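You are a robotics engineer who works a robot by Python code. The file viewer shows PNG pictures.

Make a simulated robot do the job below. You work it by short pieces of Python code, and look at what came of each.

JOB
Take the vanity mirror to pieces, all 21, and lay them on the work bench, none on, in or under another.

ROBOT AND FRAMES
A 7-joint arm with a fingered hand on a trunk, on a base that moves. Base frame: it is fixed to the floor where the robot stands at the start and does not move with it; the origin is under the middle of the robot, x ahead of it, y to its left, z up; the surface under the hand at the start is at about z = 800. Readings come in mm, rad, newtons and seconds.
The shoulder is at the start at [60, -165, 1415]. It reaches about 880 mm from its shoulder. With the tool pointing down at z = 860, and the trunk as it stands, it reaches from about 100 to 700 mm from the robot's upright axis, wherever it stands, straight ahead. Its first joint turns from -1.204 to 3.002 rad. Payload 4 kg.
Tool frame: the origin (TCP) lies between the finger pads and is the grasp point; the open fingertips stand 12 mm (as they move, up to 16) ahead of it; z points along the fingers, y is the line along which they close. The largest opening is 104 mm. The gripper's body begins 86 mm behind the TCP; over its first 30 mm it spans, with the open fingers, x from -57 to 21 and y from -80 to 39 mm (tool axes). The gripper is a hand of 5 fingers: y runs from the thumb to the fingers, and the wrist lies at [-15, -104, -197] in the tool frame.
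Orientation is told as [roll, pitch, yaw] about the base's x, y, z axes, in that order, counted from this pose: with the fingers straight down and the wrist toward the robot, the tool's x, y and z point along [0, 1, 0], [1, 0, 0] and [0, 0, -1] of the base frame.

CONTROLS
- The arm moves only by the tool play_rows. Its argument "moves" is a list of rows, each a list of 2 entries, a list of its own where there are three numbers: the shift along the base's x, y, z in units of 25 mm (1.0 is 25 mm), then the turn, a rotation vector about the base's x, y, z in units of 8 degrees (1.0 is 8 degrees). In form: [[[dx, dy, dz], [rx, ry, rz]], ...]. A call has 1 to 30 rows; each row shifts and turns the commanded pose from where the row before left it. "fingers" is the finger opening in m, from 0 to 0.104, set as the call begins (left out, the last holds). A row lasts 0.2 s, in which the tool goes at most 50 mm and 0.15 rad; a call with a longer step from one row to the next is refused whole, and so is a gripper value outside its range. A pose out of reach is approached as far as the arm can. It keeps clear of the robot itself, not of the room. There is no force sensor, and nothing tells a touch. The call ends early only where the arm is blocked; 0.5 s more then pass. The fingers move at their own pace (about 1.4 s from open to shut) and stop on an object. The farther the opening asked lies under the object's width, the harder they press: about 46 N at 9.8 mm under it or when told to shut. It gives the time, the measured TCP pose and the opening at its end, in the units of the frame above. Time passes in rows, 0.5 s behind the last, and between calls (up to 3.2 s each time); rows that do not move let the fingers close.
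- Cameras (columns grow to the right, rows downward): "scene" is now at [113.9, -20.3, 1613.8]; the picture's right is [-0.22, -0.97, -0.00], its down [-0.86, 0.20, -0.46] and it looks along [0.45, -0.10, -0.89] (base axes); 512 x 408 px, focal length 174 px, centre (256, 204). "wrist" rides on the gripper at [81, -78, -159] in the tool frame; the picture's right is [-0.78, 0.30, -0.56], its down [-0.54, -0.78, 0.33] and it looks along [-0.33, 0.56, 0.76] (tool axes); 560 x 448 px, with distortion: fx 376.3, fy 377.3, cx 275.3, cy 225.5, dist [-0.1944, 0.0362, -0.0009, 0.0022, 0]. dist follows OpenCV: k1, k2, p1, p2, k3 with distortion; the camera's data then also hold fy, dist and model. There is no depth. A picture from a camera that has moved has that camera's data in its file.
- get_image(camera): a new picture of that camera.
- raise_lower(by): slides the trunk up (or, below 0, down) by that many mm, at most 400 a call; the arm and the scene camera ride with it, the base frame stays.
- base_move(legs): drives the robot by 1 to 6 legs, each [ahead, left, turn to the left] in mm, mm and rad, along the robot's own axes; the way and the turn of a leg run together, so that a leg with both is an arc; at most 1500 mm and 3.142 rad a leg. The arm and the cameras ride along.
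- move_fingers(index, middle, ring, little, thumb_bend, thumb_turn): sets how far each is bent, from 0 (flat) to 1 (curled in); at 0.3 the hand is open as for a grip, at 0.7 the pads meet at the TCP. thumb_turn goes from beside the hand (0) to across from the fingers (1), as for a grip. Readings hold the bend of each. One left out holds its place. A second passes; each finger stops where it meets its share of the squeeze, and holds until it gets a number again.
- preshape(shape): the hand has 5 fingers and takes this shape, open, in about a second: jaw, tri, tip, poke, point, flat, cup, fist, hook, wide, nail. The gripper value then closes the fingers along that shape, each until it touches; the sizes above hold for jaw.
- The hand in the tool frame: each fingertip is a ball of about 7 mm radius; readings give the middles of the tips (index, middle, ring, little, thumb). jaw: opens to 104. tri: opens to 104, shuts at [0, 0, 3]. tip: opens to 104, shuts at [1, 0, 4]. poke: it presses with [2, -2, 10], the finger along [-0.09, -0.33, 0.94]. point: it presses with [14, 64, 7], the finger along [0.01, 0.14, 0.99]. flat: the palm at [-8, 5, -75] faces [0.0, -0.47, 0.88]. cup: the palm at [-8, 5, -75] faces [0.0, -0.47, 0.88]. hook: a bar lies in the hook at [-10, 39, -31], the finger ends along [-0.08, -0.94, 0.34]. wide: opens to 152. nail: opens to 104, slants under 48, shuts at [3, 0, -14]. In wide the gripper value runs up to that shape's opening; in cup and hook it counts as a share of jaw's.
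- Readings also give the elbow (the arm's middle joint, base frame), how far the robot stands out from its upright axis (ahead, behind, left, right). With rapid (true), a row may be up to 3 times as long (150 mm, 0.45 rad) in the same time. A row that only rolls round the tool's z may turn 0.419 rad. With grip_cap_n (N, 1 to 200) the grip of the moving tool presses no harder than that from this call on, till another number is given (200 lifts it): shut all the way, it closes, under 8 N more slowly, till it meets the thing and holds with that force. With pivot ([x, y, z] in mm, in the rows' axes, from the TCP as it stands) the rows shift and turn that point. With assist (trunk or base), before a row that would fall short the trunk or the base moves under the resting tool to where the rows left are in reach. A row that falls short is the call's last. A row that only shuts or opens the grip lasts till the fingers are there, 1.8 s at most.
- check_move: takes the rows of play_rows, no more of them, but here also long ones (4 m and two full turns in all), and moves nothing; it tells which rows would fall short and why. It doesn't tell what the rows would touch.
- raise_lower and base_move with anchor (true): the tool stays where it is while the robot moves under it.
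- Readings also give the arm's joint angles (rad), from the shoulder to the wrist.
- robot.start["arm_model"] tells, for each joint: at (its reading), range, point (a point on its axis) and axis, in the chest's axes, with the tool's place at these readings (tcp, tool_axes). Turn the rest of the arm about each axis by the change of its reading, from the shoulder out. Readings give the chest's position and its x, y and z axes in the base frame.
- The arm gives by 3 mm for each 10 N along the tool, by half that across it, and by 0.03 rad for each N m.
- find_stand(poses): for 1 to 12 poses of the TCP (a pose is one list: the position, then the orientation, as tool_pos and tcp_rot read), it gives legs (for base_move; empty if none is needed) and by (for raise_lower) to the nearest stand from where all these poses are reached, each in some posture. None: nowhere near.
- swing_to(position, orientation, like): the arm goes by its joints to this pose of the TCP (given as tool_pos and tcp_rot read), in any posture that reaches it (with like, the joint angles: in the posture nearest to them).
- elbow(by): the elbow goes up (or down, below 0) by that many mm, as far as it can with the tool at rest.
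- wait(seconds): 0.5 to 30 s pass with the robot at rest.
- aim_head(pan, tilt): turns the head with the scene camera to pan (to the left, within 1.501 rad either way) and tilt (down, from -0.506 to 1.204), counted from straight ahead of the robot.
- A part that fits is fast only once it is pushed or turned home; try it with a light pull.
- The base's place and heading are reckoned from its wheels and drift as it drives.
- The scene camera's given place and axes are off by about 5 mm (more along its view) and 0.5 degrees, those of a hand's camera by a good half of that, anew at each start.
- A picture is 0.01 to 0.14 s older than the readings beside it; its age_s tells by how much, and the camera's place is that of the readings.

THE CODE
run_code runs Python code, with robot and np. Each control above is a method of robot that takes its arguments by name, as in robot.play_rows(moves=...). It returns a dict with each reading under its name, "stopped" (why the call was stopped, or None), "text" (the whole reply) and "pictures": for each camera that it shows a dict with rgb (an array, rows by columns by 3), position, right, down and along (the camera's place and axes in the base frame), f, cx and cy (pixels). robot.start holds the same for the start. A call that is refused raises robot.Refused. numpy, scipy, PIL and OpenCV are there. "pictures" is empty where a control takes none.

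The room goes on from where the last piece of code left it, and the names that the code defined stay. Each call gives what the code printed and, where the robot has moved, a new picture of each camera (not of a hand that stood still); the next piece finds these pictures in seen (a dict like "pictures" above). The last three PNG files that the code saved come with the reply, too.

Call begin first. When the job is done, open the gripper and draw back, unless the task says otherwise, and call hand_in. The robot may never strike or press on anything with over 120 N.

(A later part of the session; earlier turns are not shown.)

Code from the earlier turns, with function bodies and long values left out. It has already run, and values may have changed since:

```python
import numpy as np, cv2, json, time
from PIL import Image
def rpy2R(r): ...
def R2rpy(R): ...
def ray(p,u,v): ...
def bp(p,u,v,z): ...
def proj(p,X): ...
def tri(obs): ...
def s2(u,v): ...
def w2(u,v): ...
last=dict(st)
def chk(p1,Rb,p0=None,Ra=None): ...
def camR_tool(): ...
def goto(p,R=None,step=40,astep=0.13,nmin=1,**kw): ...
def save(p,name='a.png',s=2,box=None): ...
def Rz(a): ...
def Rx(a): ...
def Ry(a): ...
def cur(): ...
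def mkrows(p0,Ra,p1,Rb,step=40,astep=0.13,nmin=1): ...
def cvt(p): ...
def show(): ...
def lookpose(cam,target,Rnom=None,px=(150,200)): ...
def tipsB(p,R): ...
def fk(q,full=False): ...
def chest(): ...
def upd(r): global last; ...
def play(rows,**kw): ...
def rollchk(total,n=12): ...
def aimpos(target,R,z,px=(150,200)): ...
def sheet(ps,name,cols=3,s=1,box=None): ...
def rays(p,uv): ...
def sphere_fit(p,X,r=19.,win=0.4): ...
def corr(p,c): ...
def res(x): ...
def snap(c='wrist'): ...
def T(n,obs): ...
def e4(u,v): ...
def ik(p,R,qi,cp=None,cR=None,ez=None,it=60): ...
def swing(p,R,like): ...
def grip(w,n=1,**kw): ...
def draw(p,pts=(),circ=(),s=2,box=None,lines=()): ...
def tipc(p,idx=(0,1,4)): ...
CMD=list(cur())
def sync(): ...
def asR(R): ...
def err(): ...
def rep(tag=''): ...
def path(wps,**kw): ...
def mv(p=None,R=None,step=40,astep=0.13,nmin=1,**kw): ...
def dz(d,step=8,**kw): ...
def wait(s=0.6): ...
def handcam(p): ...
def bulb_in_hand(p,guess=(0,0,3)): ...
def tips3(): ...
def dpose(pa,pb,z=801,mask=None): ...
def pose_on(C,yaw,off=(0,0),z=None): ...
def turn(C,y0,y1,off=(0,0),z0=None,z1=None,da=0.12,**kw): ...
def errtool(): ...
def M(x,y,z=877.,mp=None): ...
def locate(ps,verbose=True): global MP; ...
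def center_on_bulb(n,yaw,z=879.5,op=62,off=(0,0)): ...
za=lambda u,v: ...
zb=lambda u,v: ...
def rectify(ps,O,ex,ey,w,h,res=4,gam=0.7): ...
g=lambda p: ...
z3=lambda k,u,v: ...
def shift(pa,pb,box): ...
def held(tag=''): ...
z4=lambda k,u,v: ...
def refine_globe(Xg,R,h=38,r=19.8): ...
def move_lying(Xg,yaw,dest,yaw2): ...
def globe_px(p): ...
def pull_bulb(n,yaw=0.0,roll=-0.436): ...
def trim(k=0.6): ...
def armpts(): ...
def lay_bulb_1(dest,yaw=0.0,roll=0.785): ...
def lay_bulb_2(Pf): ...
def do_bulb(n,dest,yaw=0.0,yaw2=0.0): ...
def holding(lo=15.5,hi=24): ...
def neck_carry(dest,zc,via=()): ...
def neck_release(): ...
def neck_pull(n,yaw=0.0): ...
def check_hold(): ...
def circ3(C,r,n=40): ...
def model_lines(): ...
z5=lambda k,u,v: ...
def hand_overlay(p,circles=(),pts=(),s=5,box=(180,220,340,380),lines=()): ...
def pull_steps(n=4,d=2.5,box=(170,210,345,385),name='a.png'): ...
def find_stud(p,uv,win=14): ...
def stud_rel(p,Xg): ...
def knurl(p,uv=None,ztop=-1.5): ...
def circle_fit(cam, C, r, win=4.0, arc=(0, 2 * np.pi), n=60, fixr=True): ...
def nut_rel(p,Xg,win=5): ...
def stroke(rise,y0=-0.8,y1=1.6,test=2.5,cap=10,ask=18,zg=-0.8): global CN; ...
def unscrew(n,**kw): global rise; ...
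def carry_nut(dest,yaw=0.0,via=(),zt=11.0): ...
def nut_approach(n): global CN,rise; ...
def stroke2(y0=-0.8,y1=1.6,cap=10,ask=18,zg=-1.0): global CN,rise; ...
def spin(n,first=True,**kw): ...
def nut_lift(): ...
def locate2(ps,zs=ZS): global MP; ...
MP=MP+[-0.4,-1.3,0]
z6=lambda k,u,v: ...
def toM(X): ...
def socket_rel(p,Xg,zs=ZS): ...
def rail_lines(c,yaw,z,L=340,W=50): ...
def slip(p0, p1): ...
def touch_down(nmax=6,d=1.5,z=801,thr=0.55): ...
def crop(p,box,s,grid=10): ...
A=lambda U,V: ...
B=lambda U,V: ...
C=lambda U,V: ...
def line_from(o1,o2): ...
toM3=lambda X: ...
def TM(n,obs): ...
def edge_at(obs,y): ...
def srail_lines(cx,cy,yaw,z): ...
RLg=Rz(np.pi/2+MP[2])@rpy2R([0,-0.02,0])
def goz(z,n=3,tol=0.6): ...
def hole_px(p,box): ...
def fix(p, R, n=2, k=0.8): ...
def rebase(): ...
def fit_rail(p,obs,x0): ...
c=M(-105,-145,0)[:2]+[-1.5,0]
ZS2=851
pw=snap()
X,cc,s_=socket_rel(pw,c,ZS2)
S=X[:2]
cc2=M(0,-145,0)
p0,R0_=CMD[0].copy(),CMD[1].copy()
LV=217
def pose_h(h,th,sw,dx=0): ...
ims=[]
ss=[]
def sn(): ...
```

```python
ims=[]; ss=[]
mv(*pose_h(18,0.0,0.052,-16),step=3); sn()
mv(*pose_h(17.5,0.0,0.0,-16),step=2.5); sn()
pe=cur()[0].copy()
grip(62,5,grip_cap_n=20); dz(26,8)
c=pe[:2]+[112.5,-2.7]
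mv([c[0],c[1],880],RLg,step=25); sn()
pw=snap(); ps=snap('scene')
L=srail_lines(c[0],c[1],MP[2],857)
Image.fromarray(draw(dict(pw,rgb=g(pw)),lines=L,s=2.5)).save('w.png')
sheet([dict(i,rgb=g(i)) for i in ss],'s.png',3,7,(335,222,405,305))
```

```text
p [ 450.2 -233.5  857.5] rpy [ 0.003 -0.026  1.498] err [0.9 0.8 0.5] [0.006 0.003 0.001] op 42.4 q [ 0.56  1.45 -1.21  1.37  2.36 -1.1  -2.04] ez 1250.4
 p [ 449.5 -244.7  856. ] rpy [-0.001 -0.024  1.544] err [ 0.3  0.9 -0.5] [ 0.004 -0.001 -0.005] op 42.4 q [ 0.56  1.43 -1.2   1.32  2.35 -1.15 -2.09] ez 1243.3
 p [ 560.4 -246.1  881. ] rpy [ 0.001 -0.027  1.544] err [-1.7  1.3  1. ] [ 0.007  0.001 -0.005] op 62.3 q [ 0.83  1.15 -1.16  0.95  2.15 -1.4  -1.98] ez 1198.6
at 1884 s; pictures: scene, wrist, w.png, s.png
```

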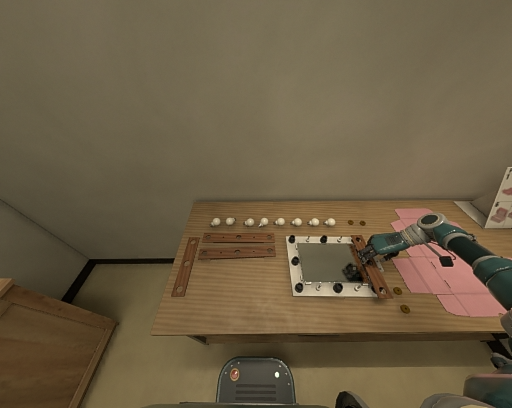

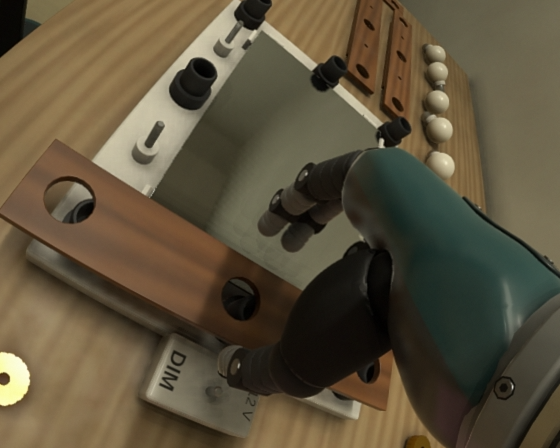

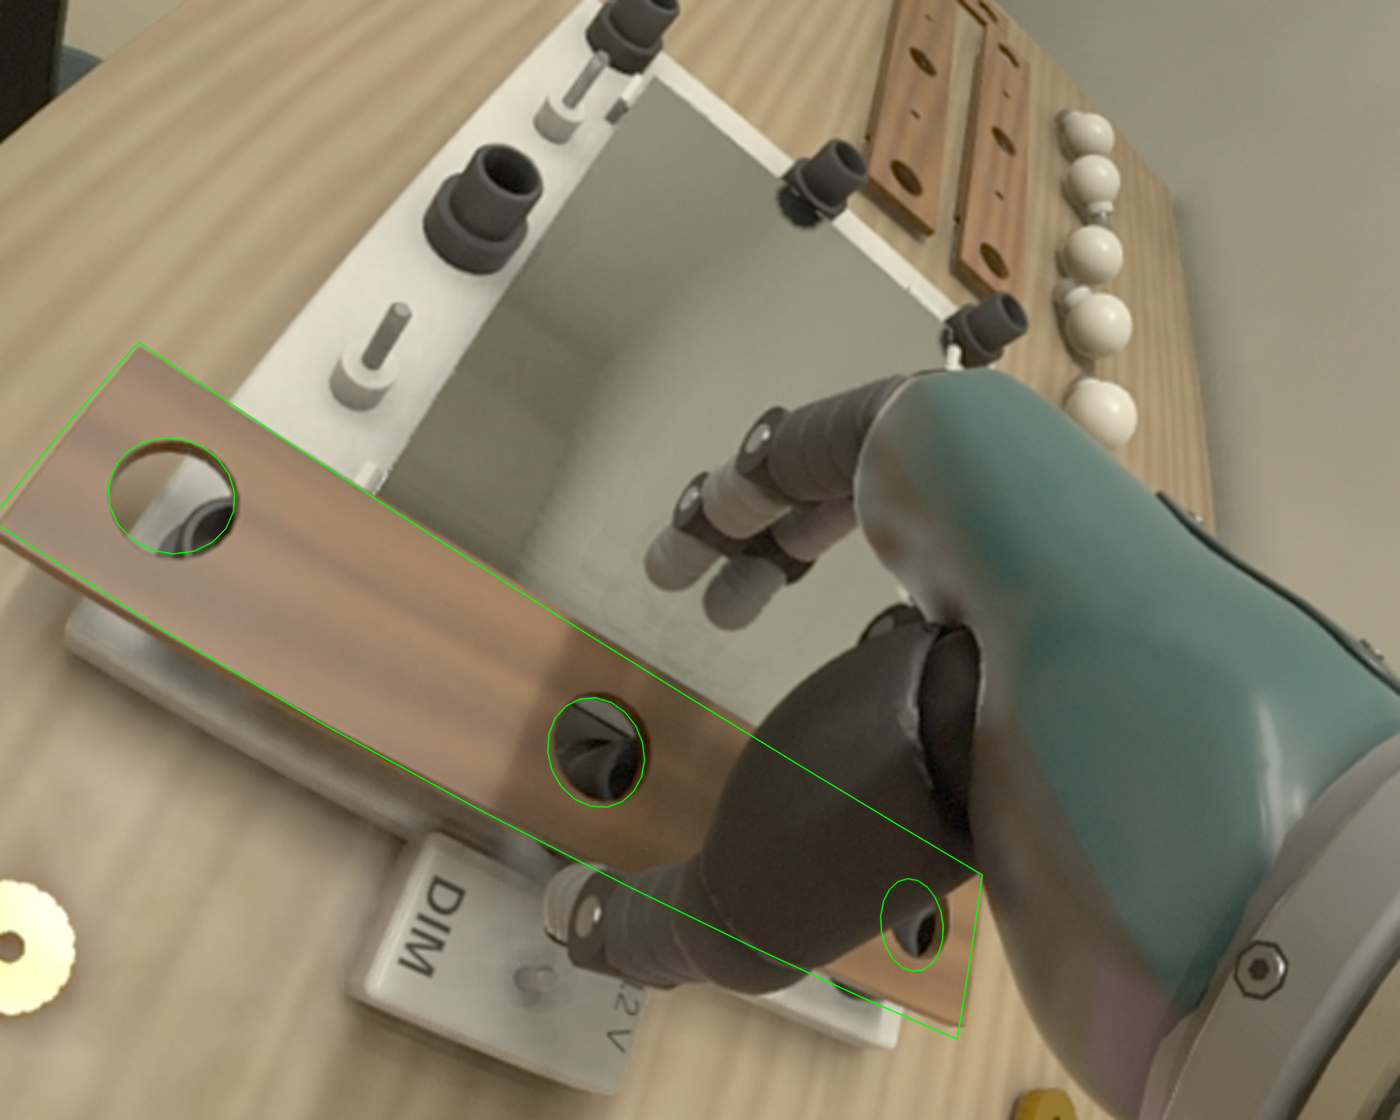

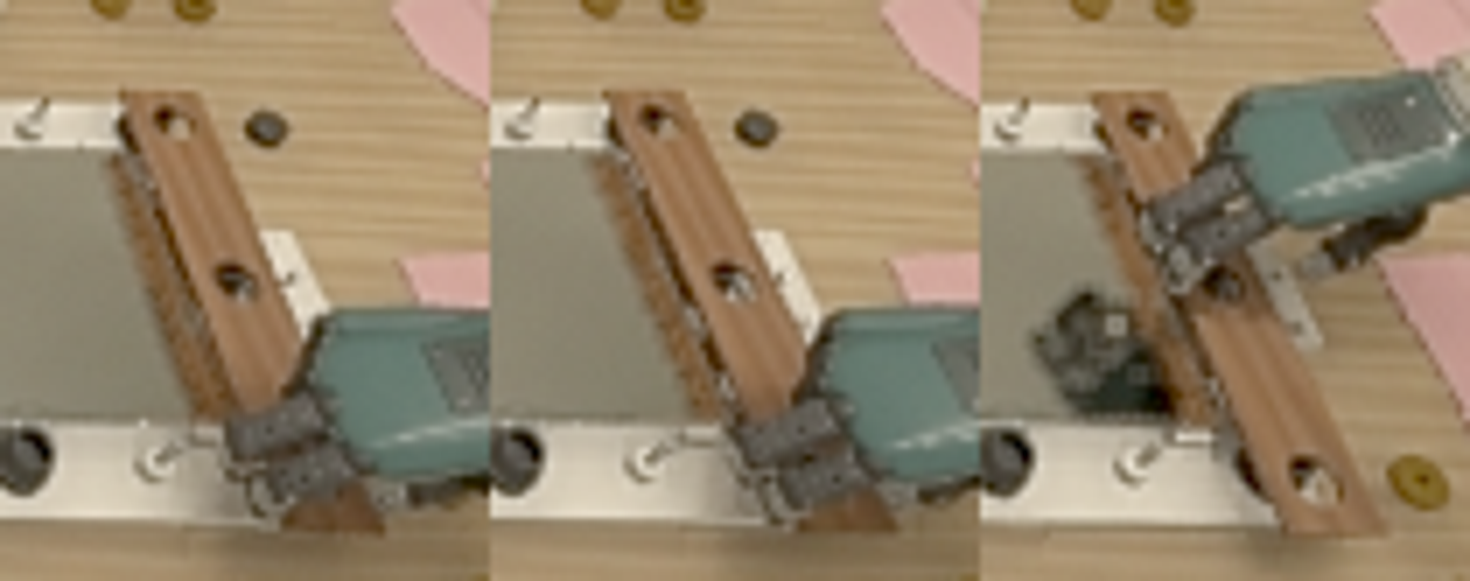

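```python
x=fit_rail(pw,[(-105,0,174,498),(0,0,601,746),(-130,24.3,139,346),(130,-24.3,966,1027),(-130,-24.3,-3,528)],[562,-247,857,0])
RLm=Rz(np.pi/2+x[3])@rpy2R([0,-0.02,0])
mv([x[0]+0.5,x[1]-0.5,856.3],RLm,step=6); rep()
if abs(cur()[0][2]-856.5)>0.9: goz(856.5,2); rep()
ims=[snap()]
grip(41,6,grip_cap_n=16); rep(); ims.append(snap())
dz(6,2); ims.append(snap()); dz(14,3); ims.append(snap()); rep()
sheet([dict(i,rgb=g(i)) for i in ims],'w.png',2,2.05,(0,80,440,448))
RF=rpy2R([0,-0.02,0]); print(chk([388,-140,878],RF)['text'][:200])
```

```text
[ 563.225 -245.914  857.263   -0.003] [ 0.8  0.1  1.1  0.6 -0.4  0.2 -1.1 -0.4 -0.8 -0.6]
 p [ 564.6 -247.   856.8] rpy [ 0.003 -0.019  1.563] err [ 0.9 -0.5  0.5] [-0.001  0.003 -0.004] op 62.3 q [ 0.82  1.09 -1.16  0.86  2.13 -1.41 -2.04] ez 1185.6
 p [ 564.8 -247.1  856.9] rpy [ 0.001 -0.019  1.563] err [ 1.1 -0.7  0.6] [-0.001  0.001 -0.004] op 43.4 q [ 0.82  1.08 -1.16  0.86  2.13 -1.41 -2.04] ez 1185.6
 p [ 563.5 -245.8  877. ] rpy [ 0.001 -0.019  1.563] err [-0.2  0.6  0.7] [-0.001  0.001 -0.004] op 43.4 q [ 0.83  1.13 -1.14  0.92  2.13 -1.42 -2.  ] ez 1194.1
every row is in reach
fingertips at the last pose, as now bent (base frame): [[349.0, -264.0, 875.0], [344.0, -279.0, 875.0], [306.0, -284.0, 944.0], [301.0, -295.0, 949.0], [291.0, -251.0, 874.0]]
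at 1890 s; pictures: scene, wrist, w.png
```

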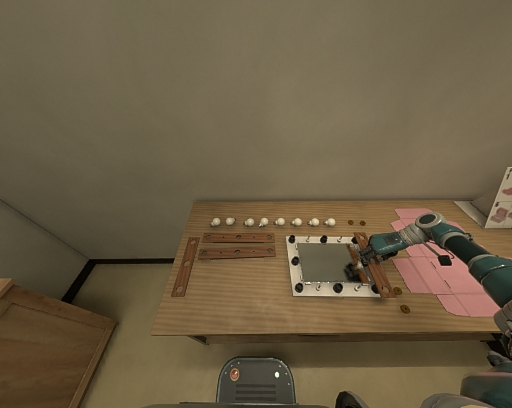

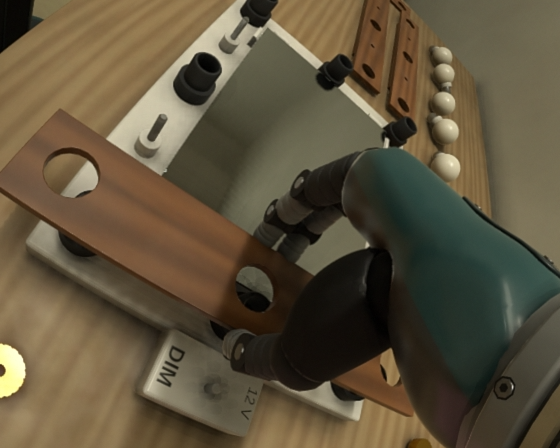

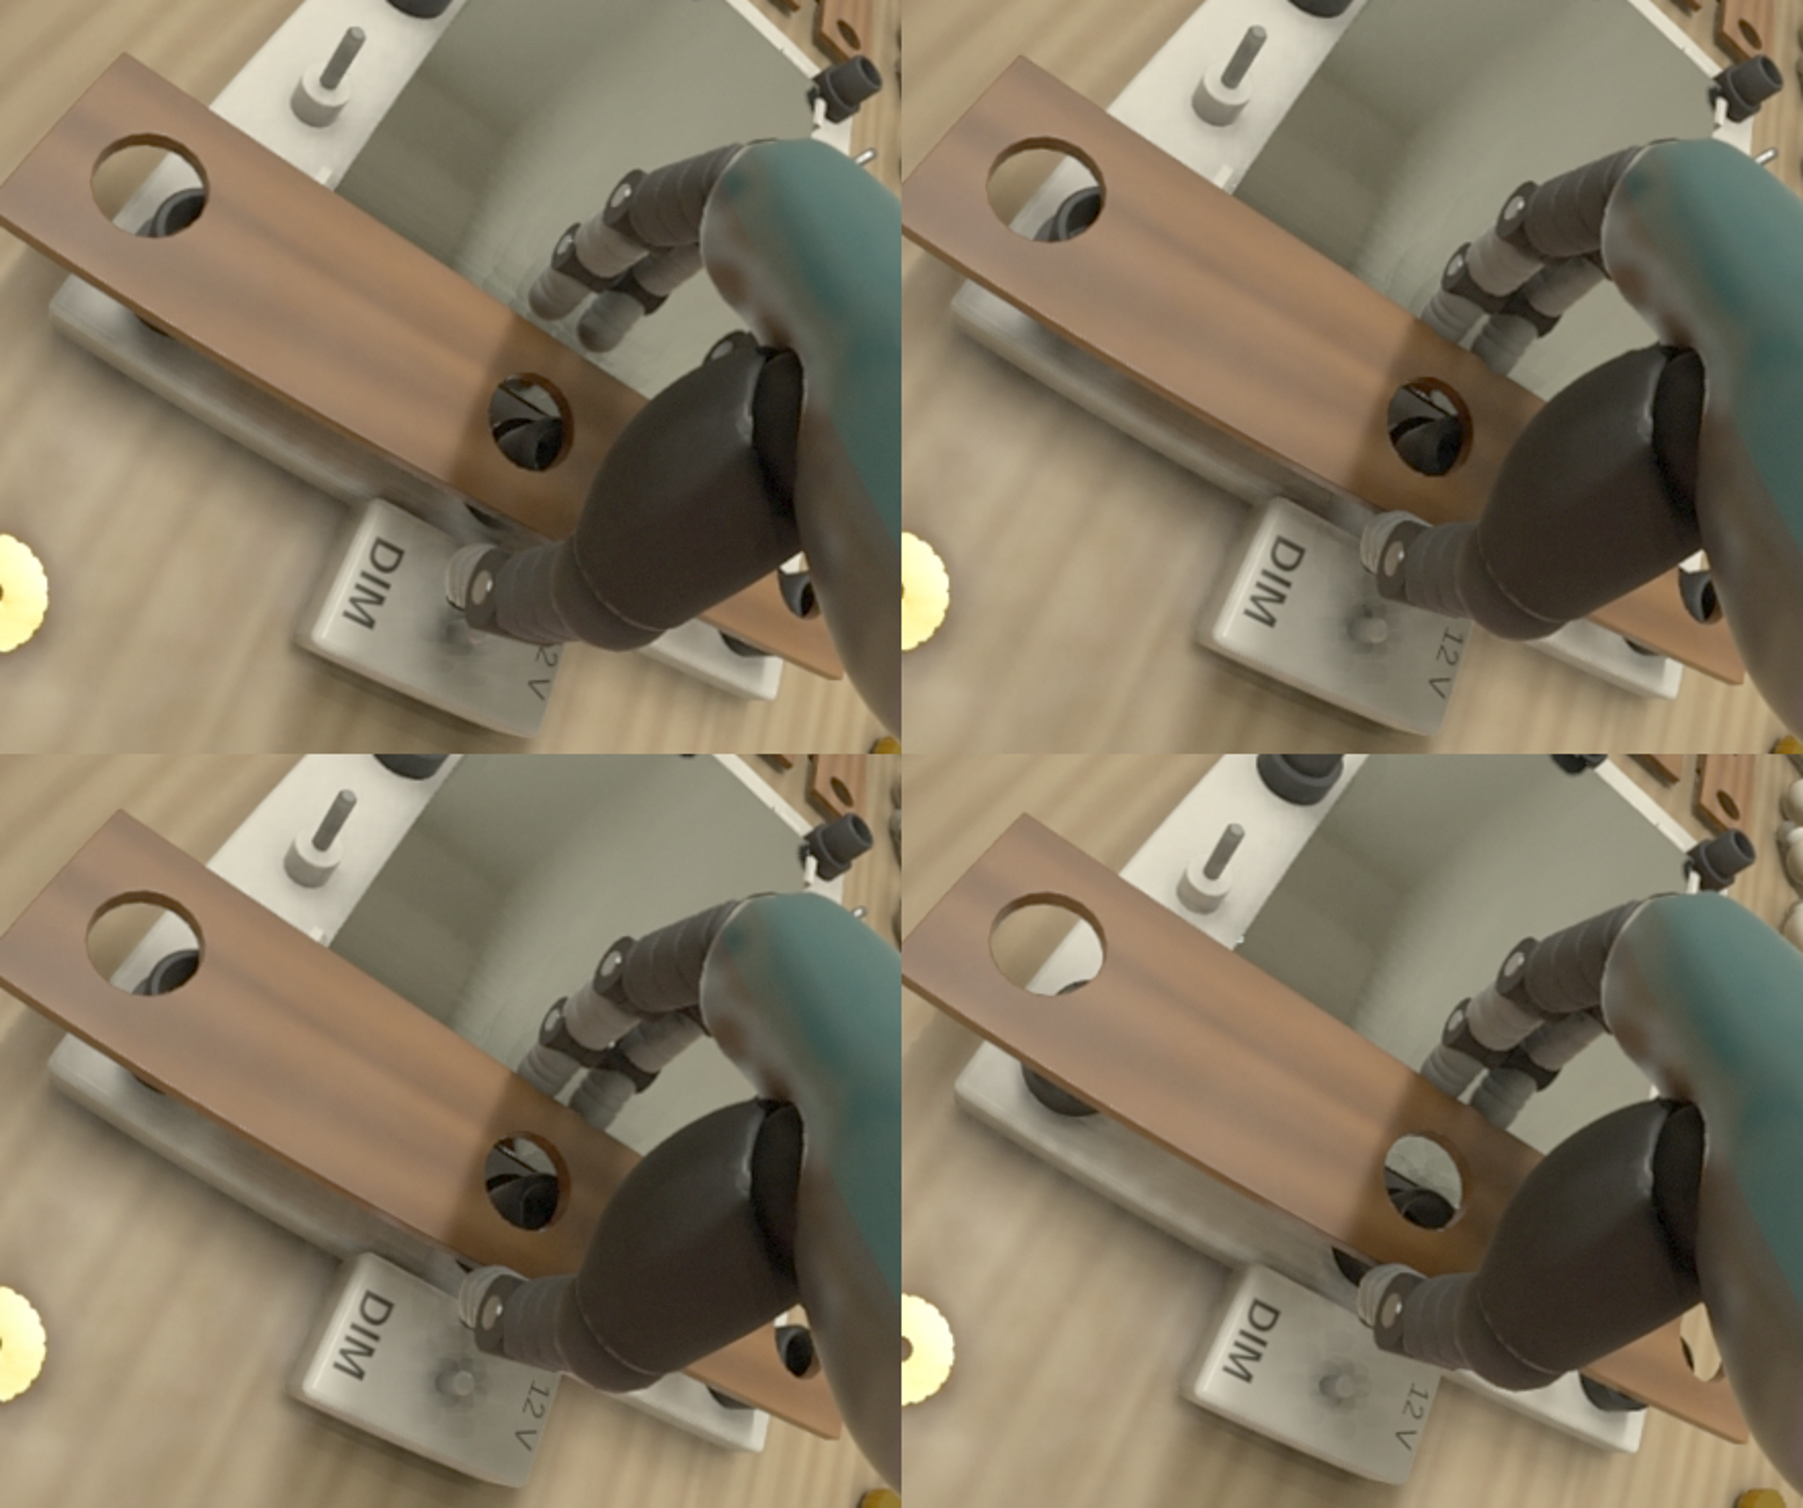

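```python
path([([470,-190,886],Rz(0.8)@RF,dict(step=15,astep=0.07)),([388,-140,884],RF,dict(step=15,astep=0.06))]); rep()
mv([388,-140,835],RF,step=8); rep()
pw=snap(); ps=snap('scene'); p=cur()[0]
L=srail_lines(p[0],p[1],np.pi/2,p[2]+0.5)
Image.fromarray(draw(dict(pw,rgb=g(pw)),lines=L,s=2)).save('w.png')
Image.fromarray(draw(dict(ps,rgb=g(ps)),lines=L,s=7,box=(270,220,450,350))).save('s.png')
```

```text
p [ 389.6 -140.2  885.3] rpy [ 0.002 -0.023  0.004] err [ 1.6 -0.2  1.3] [ 0.002 -0.003  0.004] op 43.9 q [ 0.15  1.77 -1.28  2.28  2.7   0.58 -1.14] ez 1342.2
 p [ 389.4 -140.   837.6] rpy [ 0.002 -0.023  0.004] err [1.4 0.  2.6] [ 0.002 -0.003  0.004] op 43.9 q [ 0.12  1.63 -1.31  2.16  2.62  0.6  -1.12] ez 1295.2
at 1898 s; pictures: scene, wrist, w.png, s.png
```

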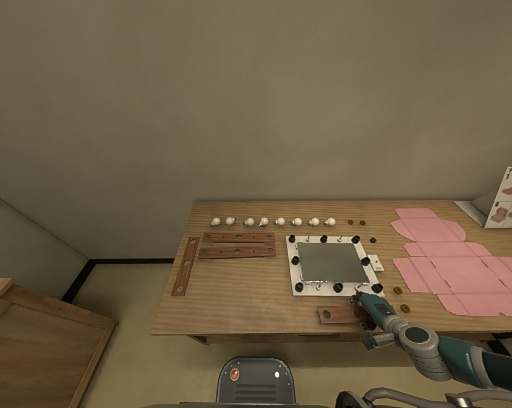

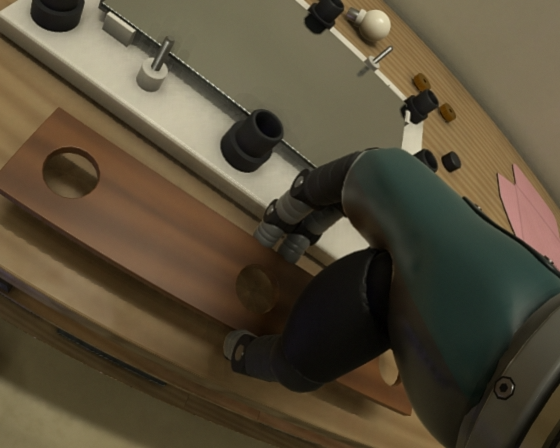

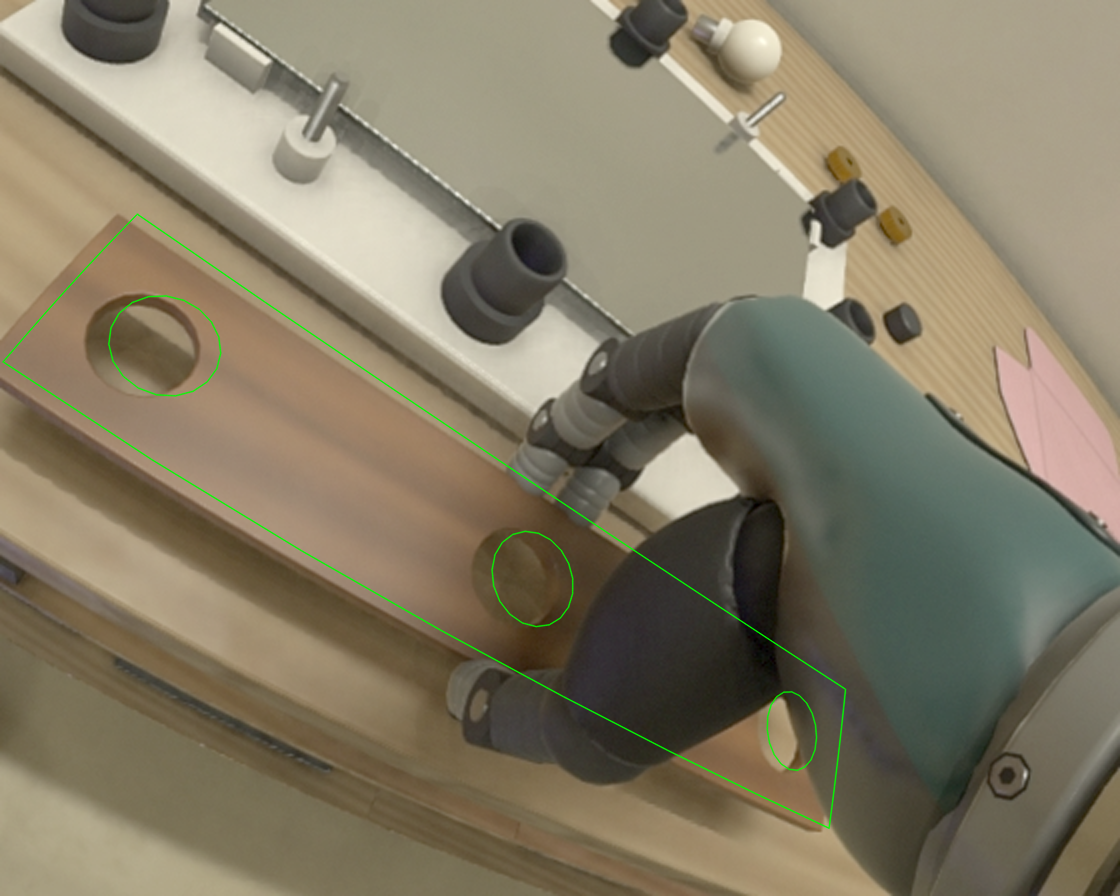

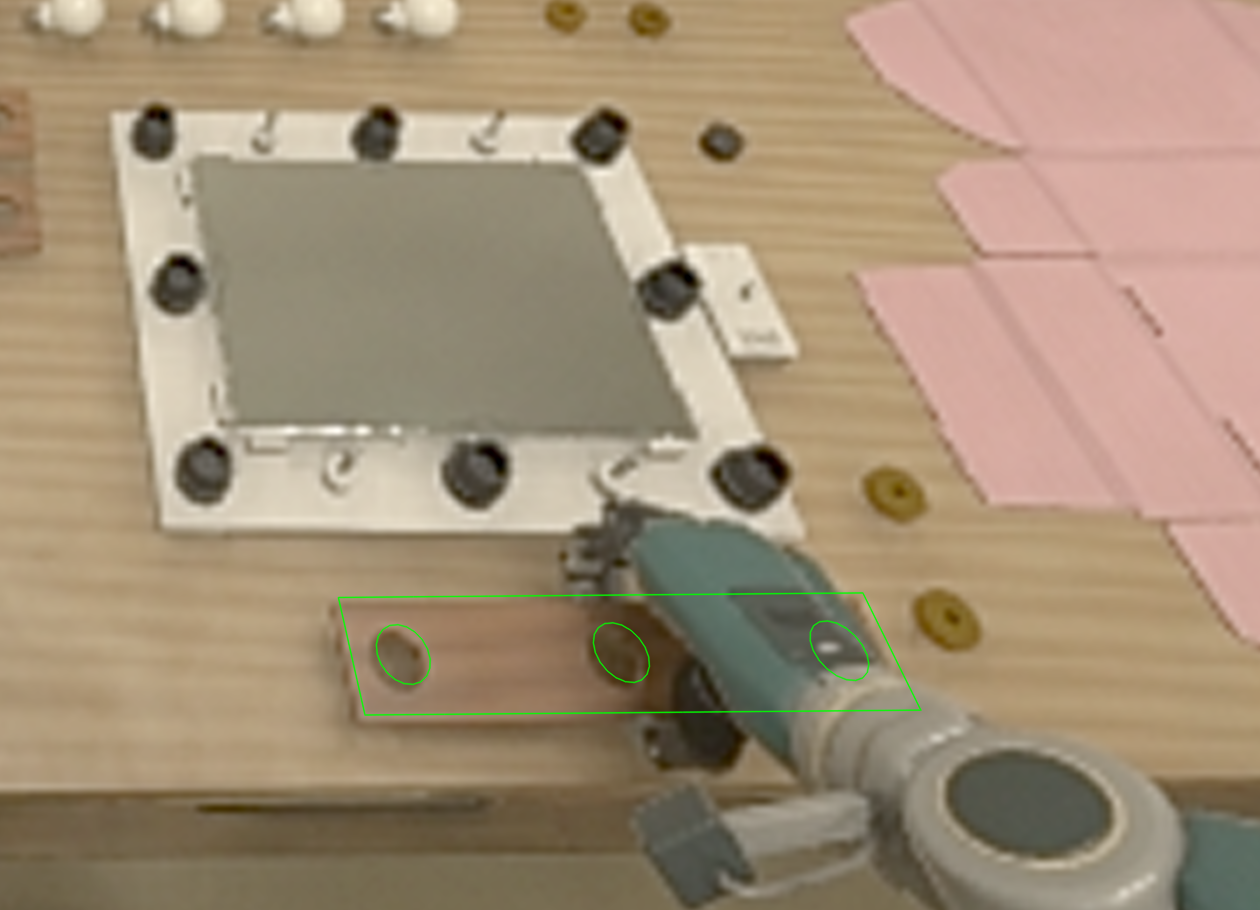

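```python
mv([388,-138,815],RF,step=5); rep()
pb=touch_down(6,1.5); dz(0.6); grip(56,4); dz(30,6); dz(70,20); rep()
pw=snap(); save(g(pw),'w.png',2)
```

```text
p [ 389.4 -137.8  816.7] rpy [ 0.002 -0.023  0.002] err [1.4 0.2 1.7] [ 0.002 -0.003  0.002] op 43.9 q [ 0.12  1.57 -1.31  2.11  2.6   0.61 -1.12] ez 1279.1
  813.5 [ 388.9 -136.9  815. ] (array([ 0.18,  0.29, -2.33]), array([-1.3,  0.4, -1. ]))
  812.0 [ 390.9 -137.1  814.3] (array([ 0.24,  0.54, -1.33]), array([-0. ,  0.1, -0.1]))
  810.5 [ 389.5 -137.8  812.4] (array([ 0.31,  0.18, -0.86]), array([0.6, 0.2, 0. ]))
  809.0 [ 389.3 -138.1  812.3] (array([-0.23, -0.21,  0.01]), array([0.2, 1.3, 0.3]))
 p [ 389.6 -137.7  912.6] rpy [ 0.002 -0.023  0.003] err [1.6 0.3 3. ] [ 0.002 -0.003  0.003] op 56.3 q [ 0.13  1.85 -1.24  2.35  2.73  0.57 -1.13] ez 1372.1
at 1906 s; pictures: scene, wrist, w.png
```

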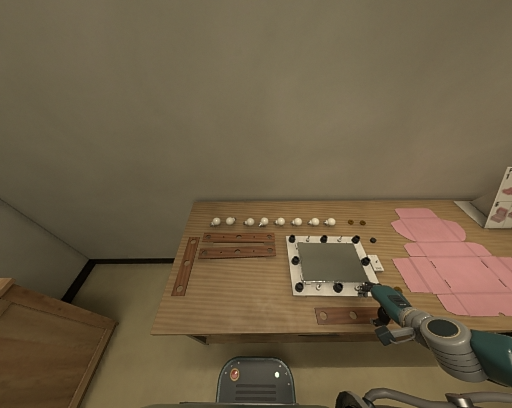

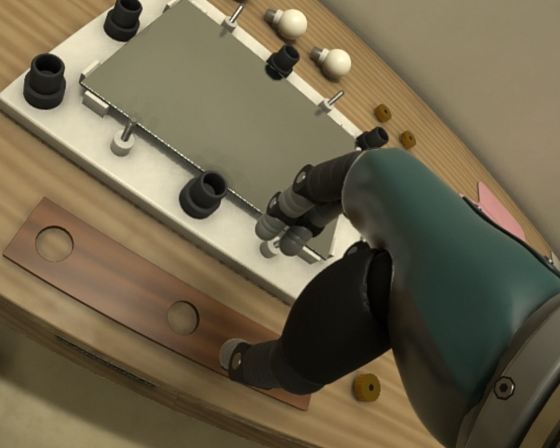

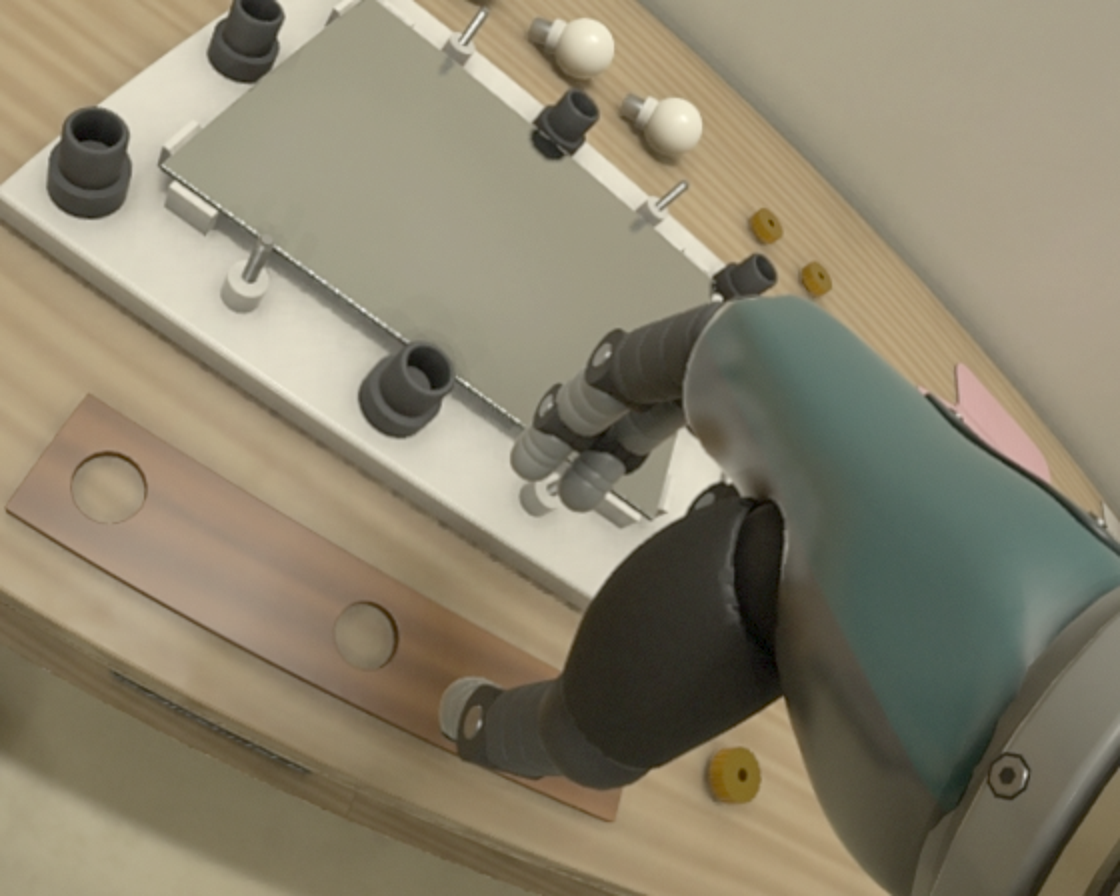

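```python
G=[pw]
R1=Rz(np.pi/2)@rpy2R([0,0,0])
path([([470,-150,940],Rz(0.8)@RF,dict(step=25,astep=0.09)),([590,-100,960],R1,dict(step=25,astep=0.09))]); rep(); G.append(snap())
mv([600,20,900],R1,step=25); rep(); G.append(snap())
mv([640,-200,900],R1,step=30); rep(); G.append(snap())
ex=Rz(MP[2])[:,0]; ey=Rz(MP[2])[:,1]
ims=[rectify([p],M(140,180,832.3),-ey,-ex,360,280,res=2.4) for p in G]
for im in ims:
    for y in range(-160,161,20):
        u=int((180-y)*2.4); cv2.line(im,(u,0),(u,8),(255,0,0),1); cv2.putText(im,str(y),(u-12,20),0,0.35,(255,0,0),1)
    for x in range(-120,121,20):
        v=int((140-x)*2.4); cv2.line(im,(0,v),(8,v),(255,0,0),1); cv2.putText(im,str(x),(10,v+4),0,0.35,(255,0,0),1)
Image.fromarray(np.vstack([np.hstack(ims[:2]),np.hstack(ims[2:])])).save('w.png')
```

```text
p [ 592.  -100.4  960.6] rpy [ 0.001 -0.002  1.57 ] err [ 2.  -0.4  0.6] [ 0.002  0.001 -0.001] op 56.3 q [ 0.65  1.07 -0.67  1.47  1.81 -1.45 -1.4 ] ez 1168.9
 p [599.8  18.  901.4] rpy [ 0.001 -0.002  1.568] err [-0.2 -2.   1.4] [ 0.002  0.001 -0.003] op 56.5 q [ 0.65  0.87 -0.8   1.55  1.63 -1.28 -1.22] ez 1118.5
 p [ 639.6 -201.3  901.6] rpy [ 0.001 -0.002  1.568] err [-0.4 -1.3  1.6] [ 0.002  0.001 -0.003] op 56.5 q [ 0.84  0.87 -0.71  0.79  1.7  -1.61 -1.85] ez 1156.5
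at 1916 s; pictures: scene, wrist, w.png
```

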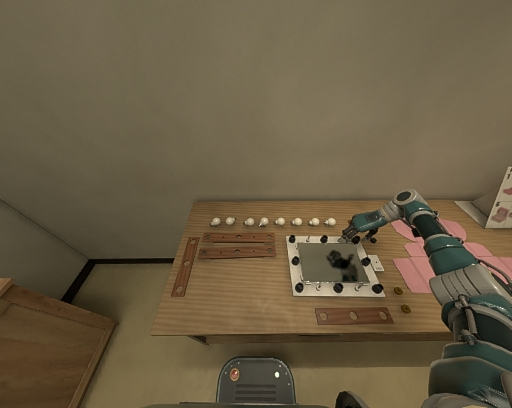

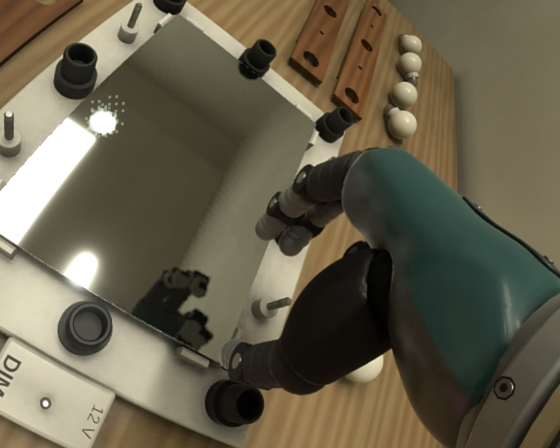

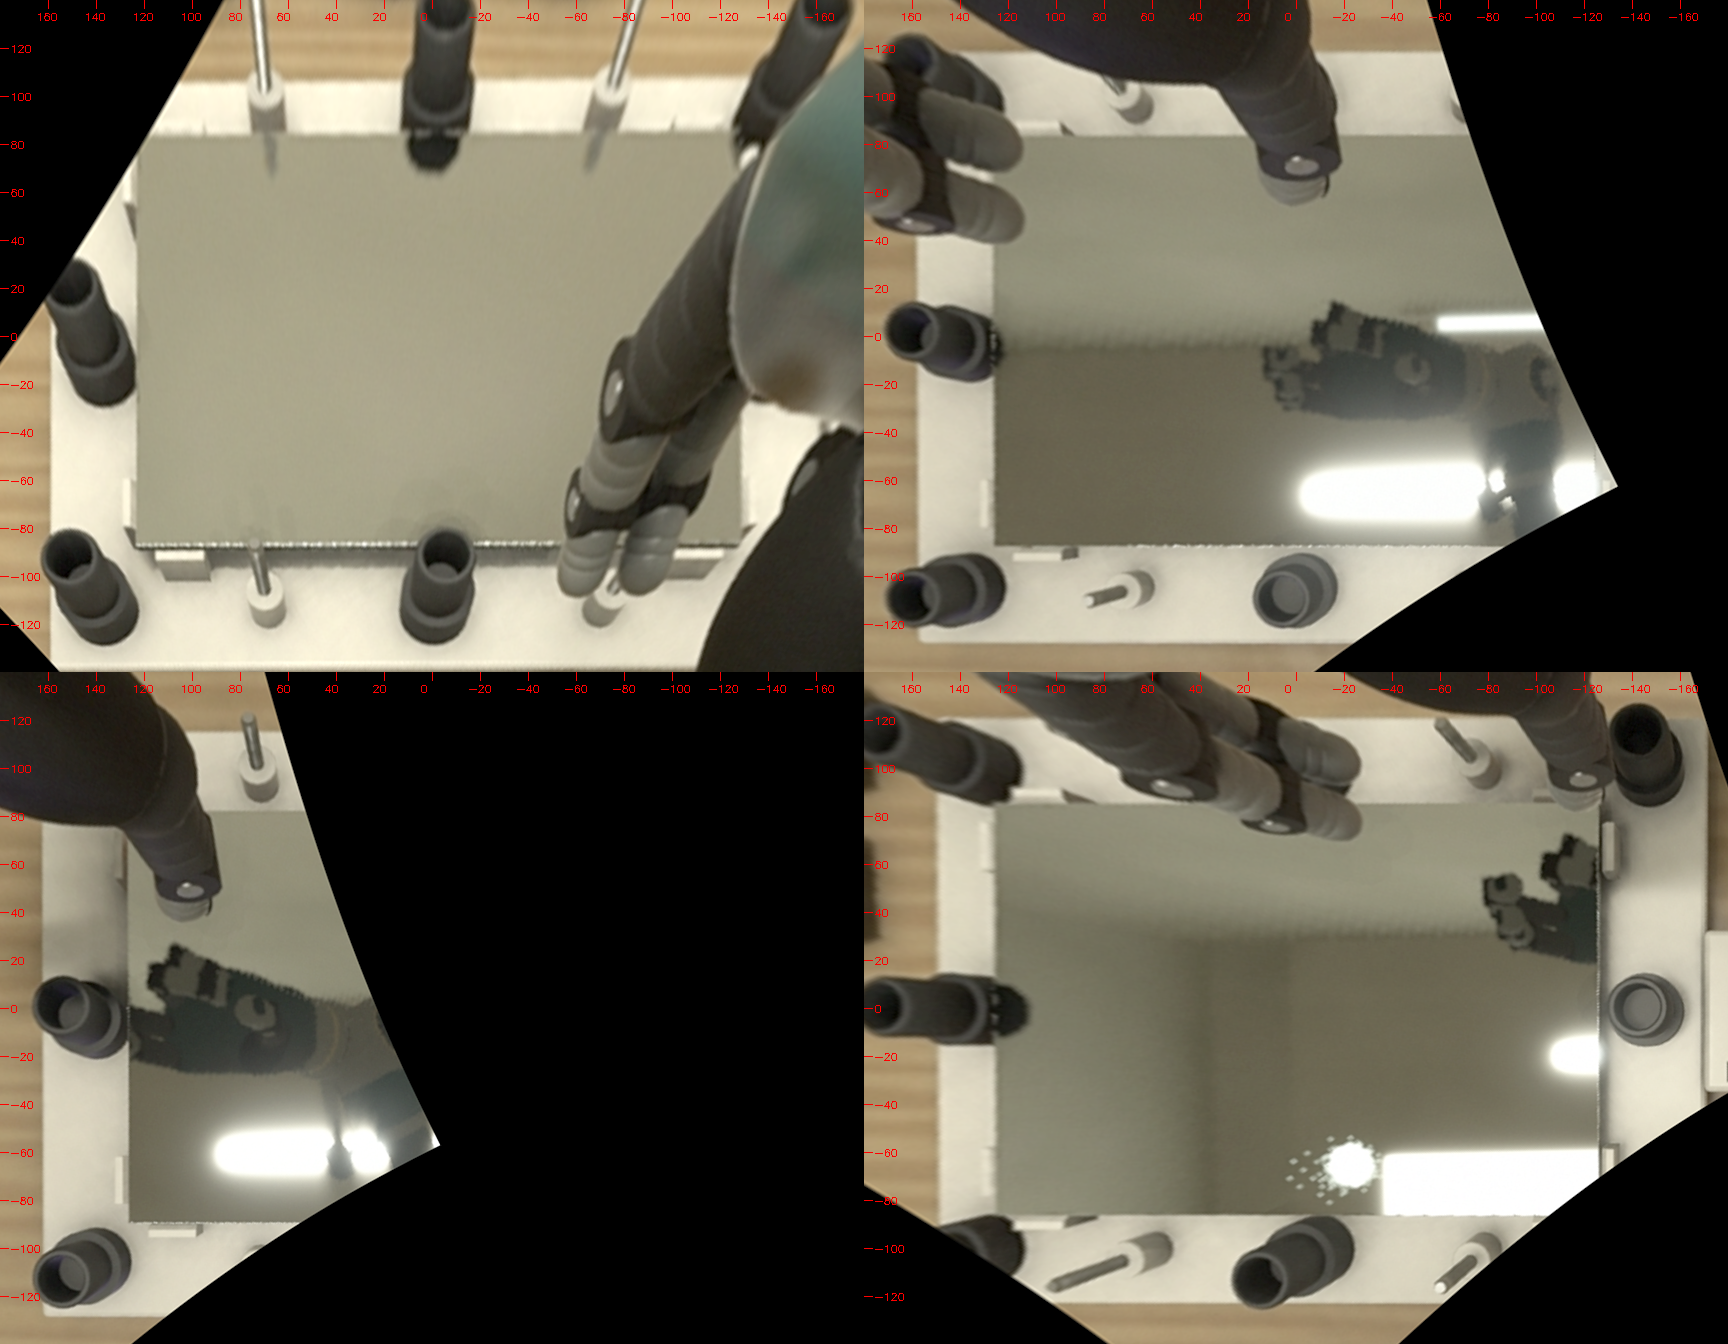

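```python
path([([600,-100,940],R1,dict(step=30)),([500,250,940],R1,dict(step=40))])
H=[]
for w in (104,80,60,40,20,6):
    grip(w,6,grip_cap_n=25); p=snap(); H.append(p); print(w,last['opening'],np.array(last['fingertips'])[[0,1,4]].ravel(),last['bend'])
box=(190,120,390,420)
Image.fromarray(np.vstack([np.hstack([crop(p,box,3) for p in H[:3]]),np.hstack([crop(p,box,3) for p in H[3:]])])).save('w.png')
```

```text
104 96.8 [  9.3  57.9   2.8  -7.4  60.1   3.4  -0.5 -58.8   0.3] [0.3, 0.3, 0.95, 0.96, 0.34, 0.97]
80 78.4 [  8.4  46.9   3.5  -8.6  46.9   4.    0.2 -48.1   3.6] [0.39, 0.4, 0.95, 0.96, 0.4, 0.99]
60 59.0 [  7.7  37.8   4.3  -9.3  37.4   4.    0.  -38.6   2.4] [0.47, 0.47, 0.95, 0.96, 0.48, 1.0]
40 40.9 [  7.8  27.6   4.5  -9.   27.    4.    0.2 -28.1   2.7] [0.55, 0.55, 0.95, 0.96, 0.53, 1.0]
20 20.0 [  8.8  15.3   3.7  -9.4  16.6   4.3   0.  -18.2   3.5] [0.63, 0.62, 0.95, 0.96, 0.62, 1.0]
6 4.7 [  8.9  10.4   4.5  -9.2   9.9   3.5   0.1 -11.2   2.6] [0.67, 0.68, 0.95, 0.96, 0.68, 1.0]
at 1936 s; pictures: scene, wrist, w.png
```

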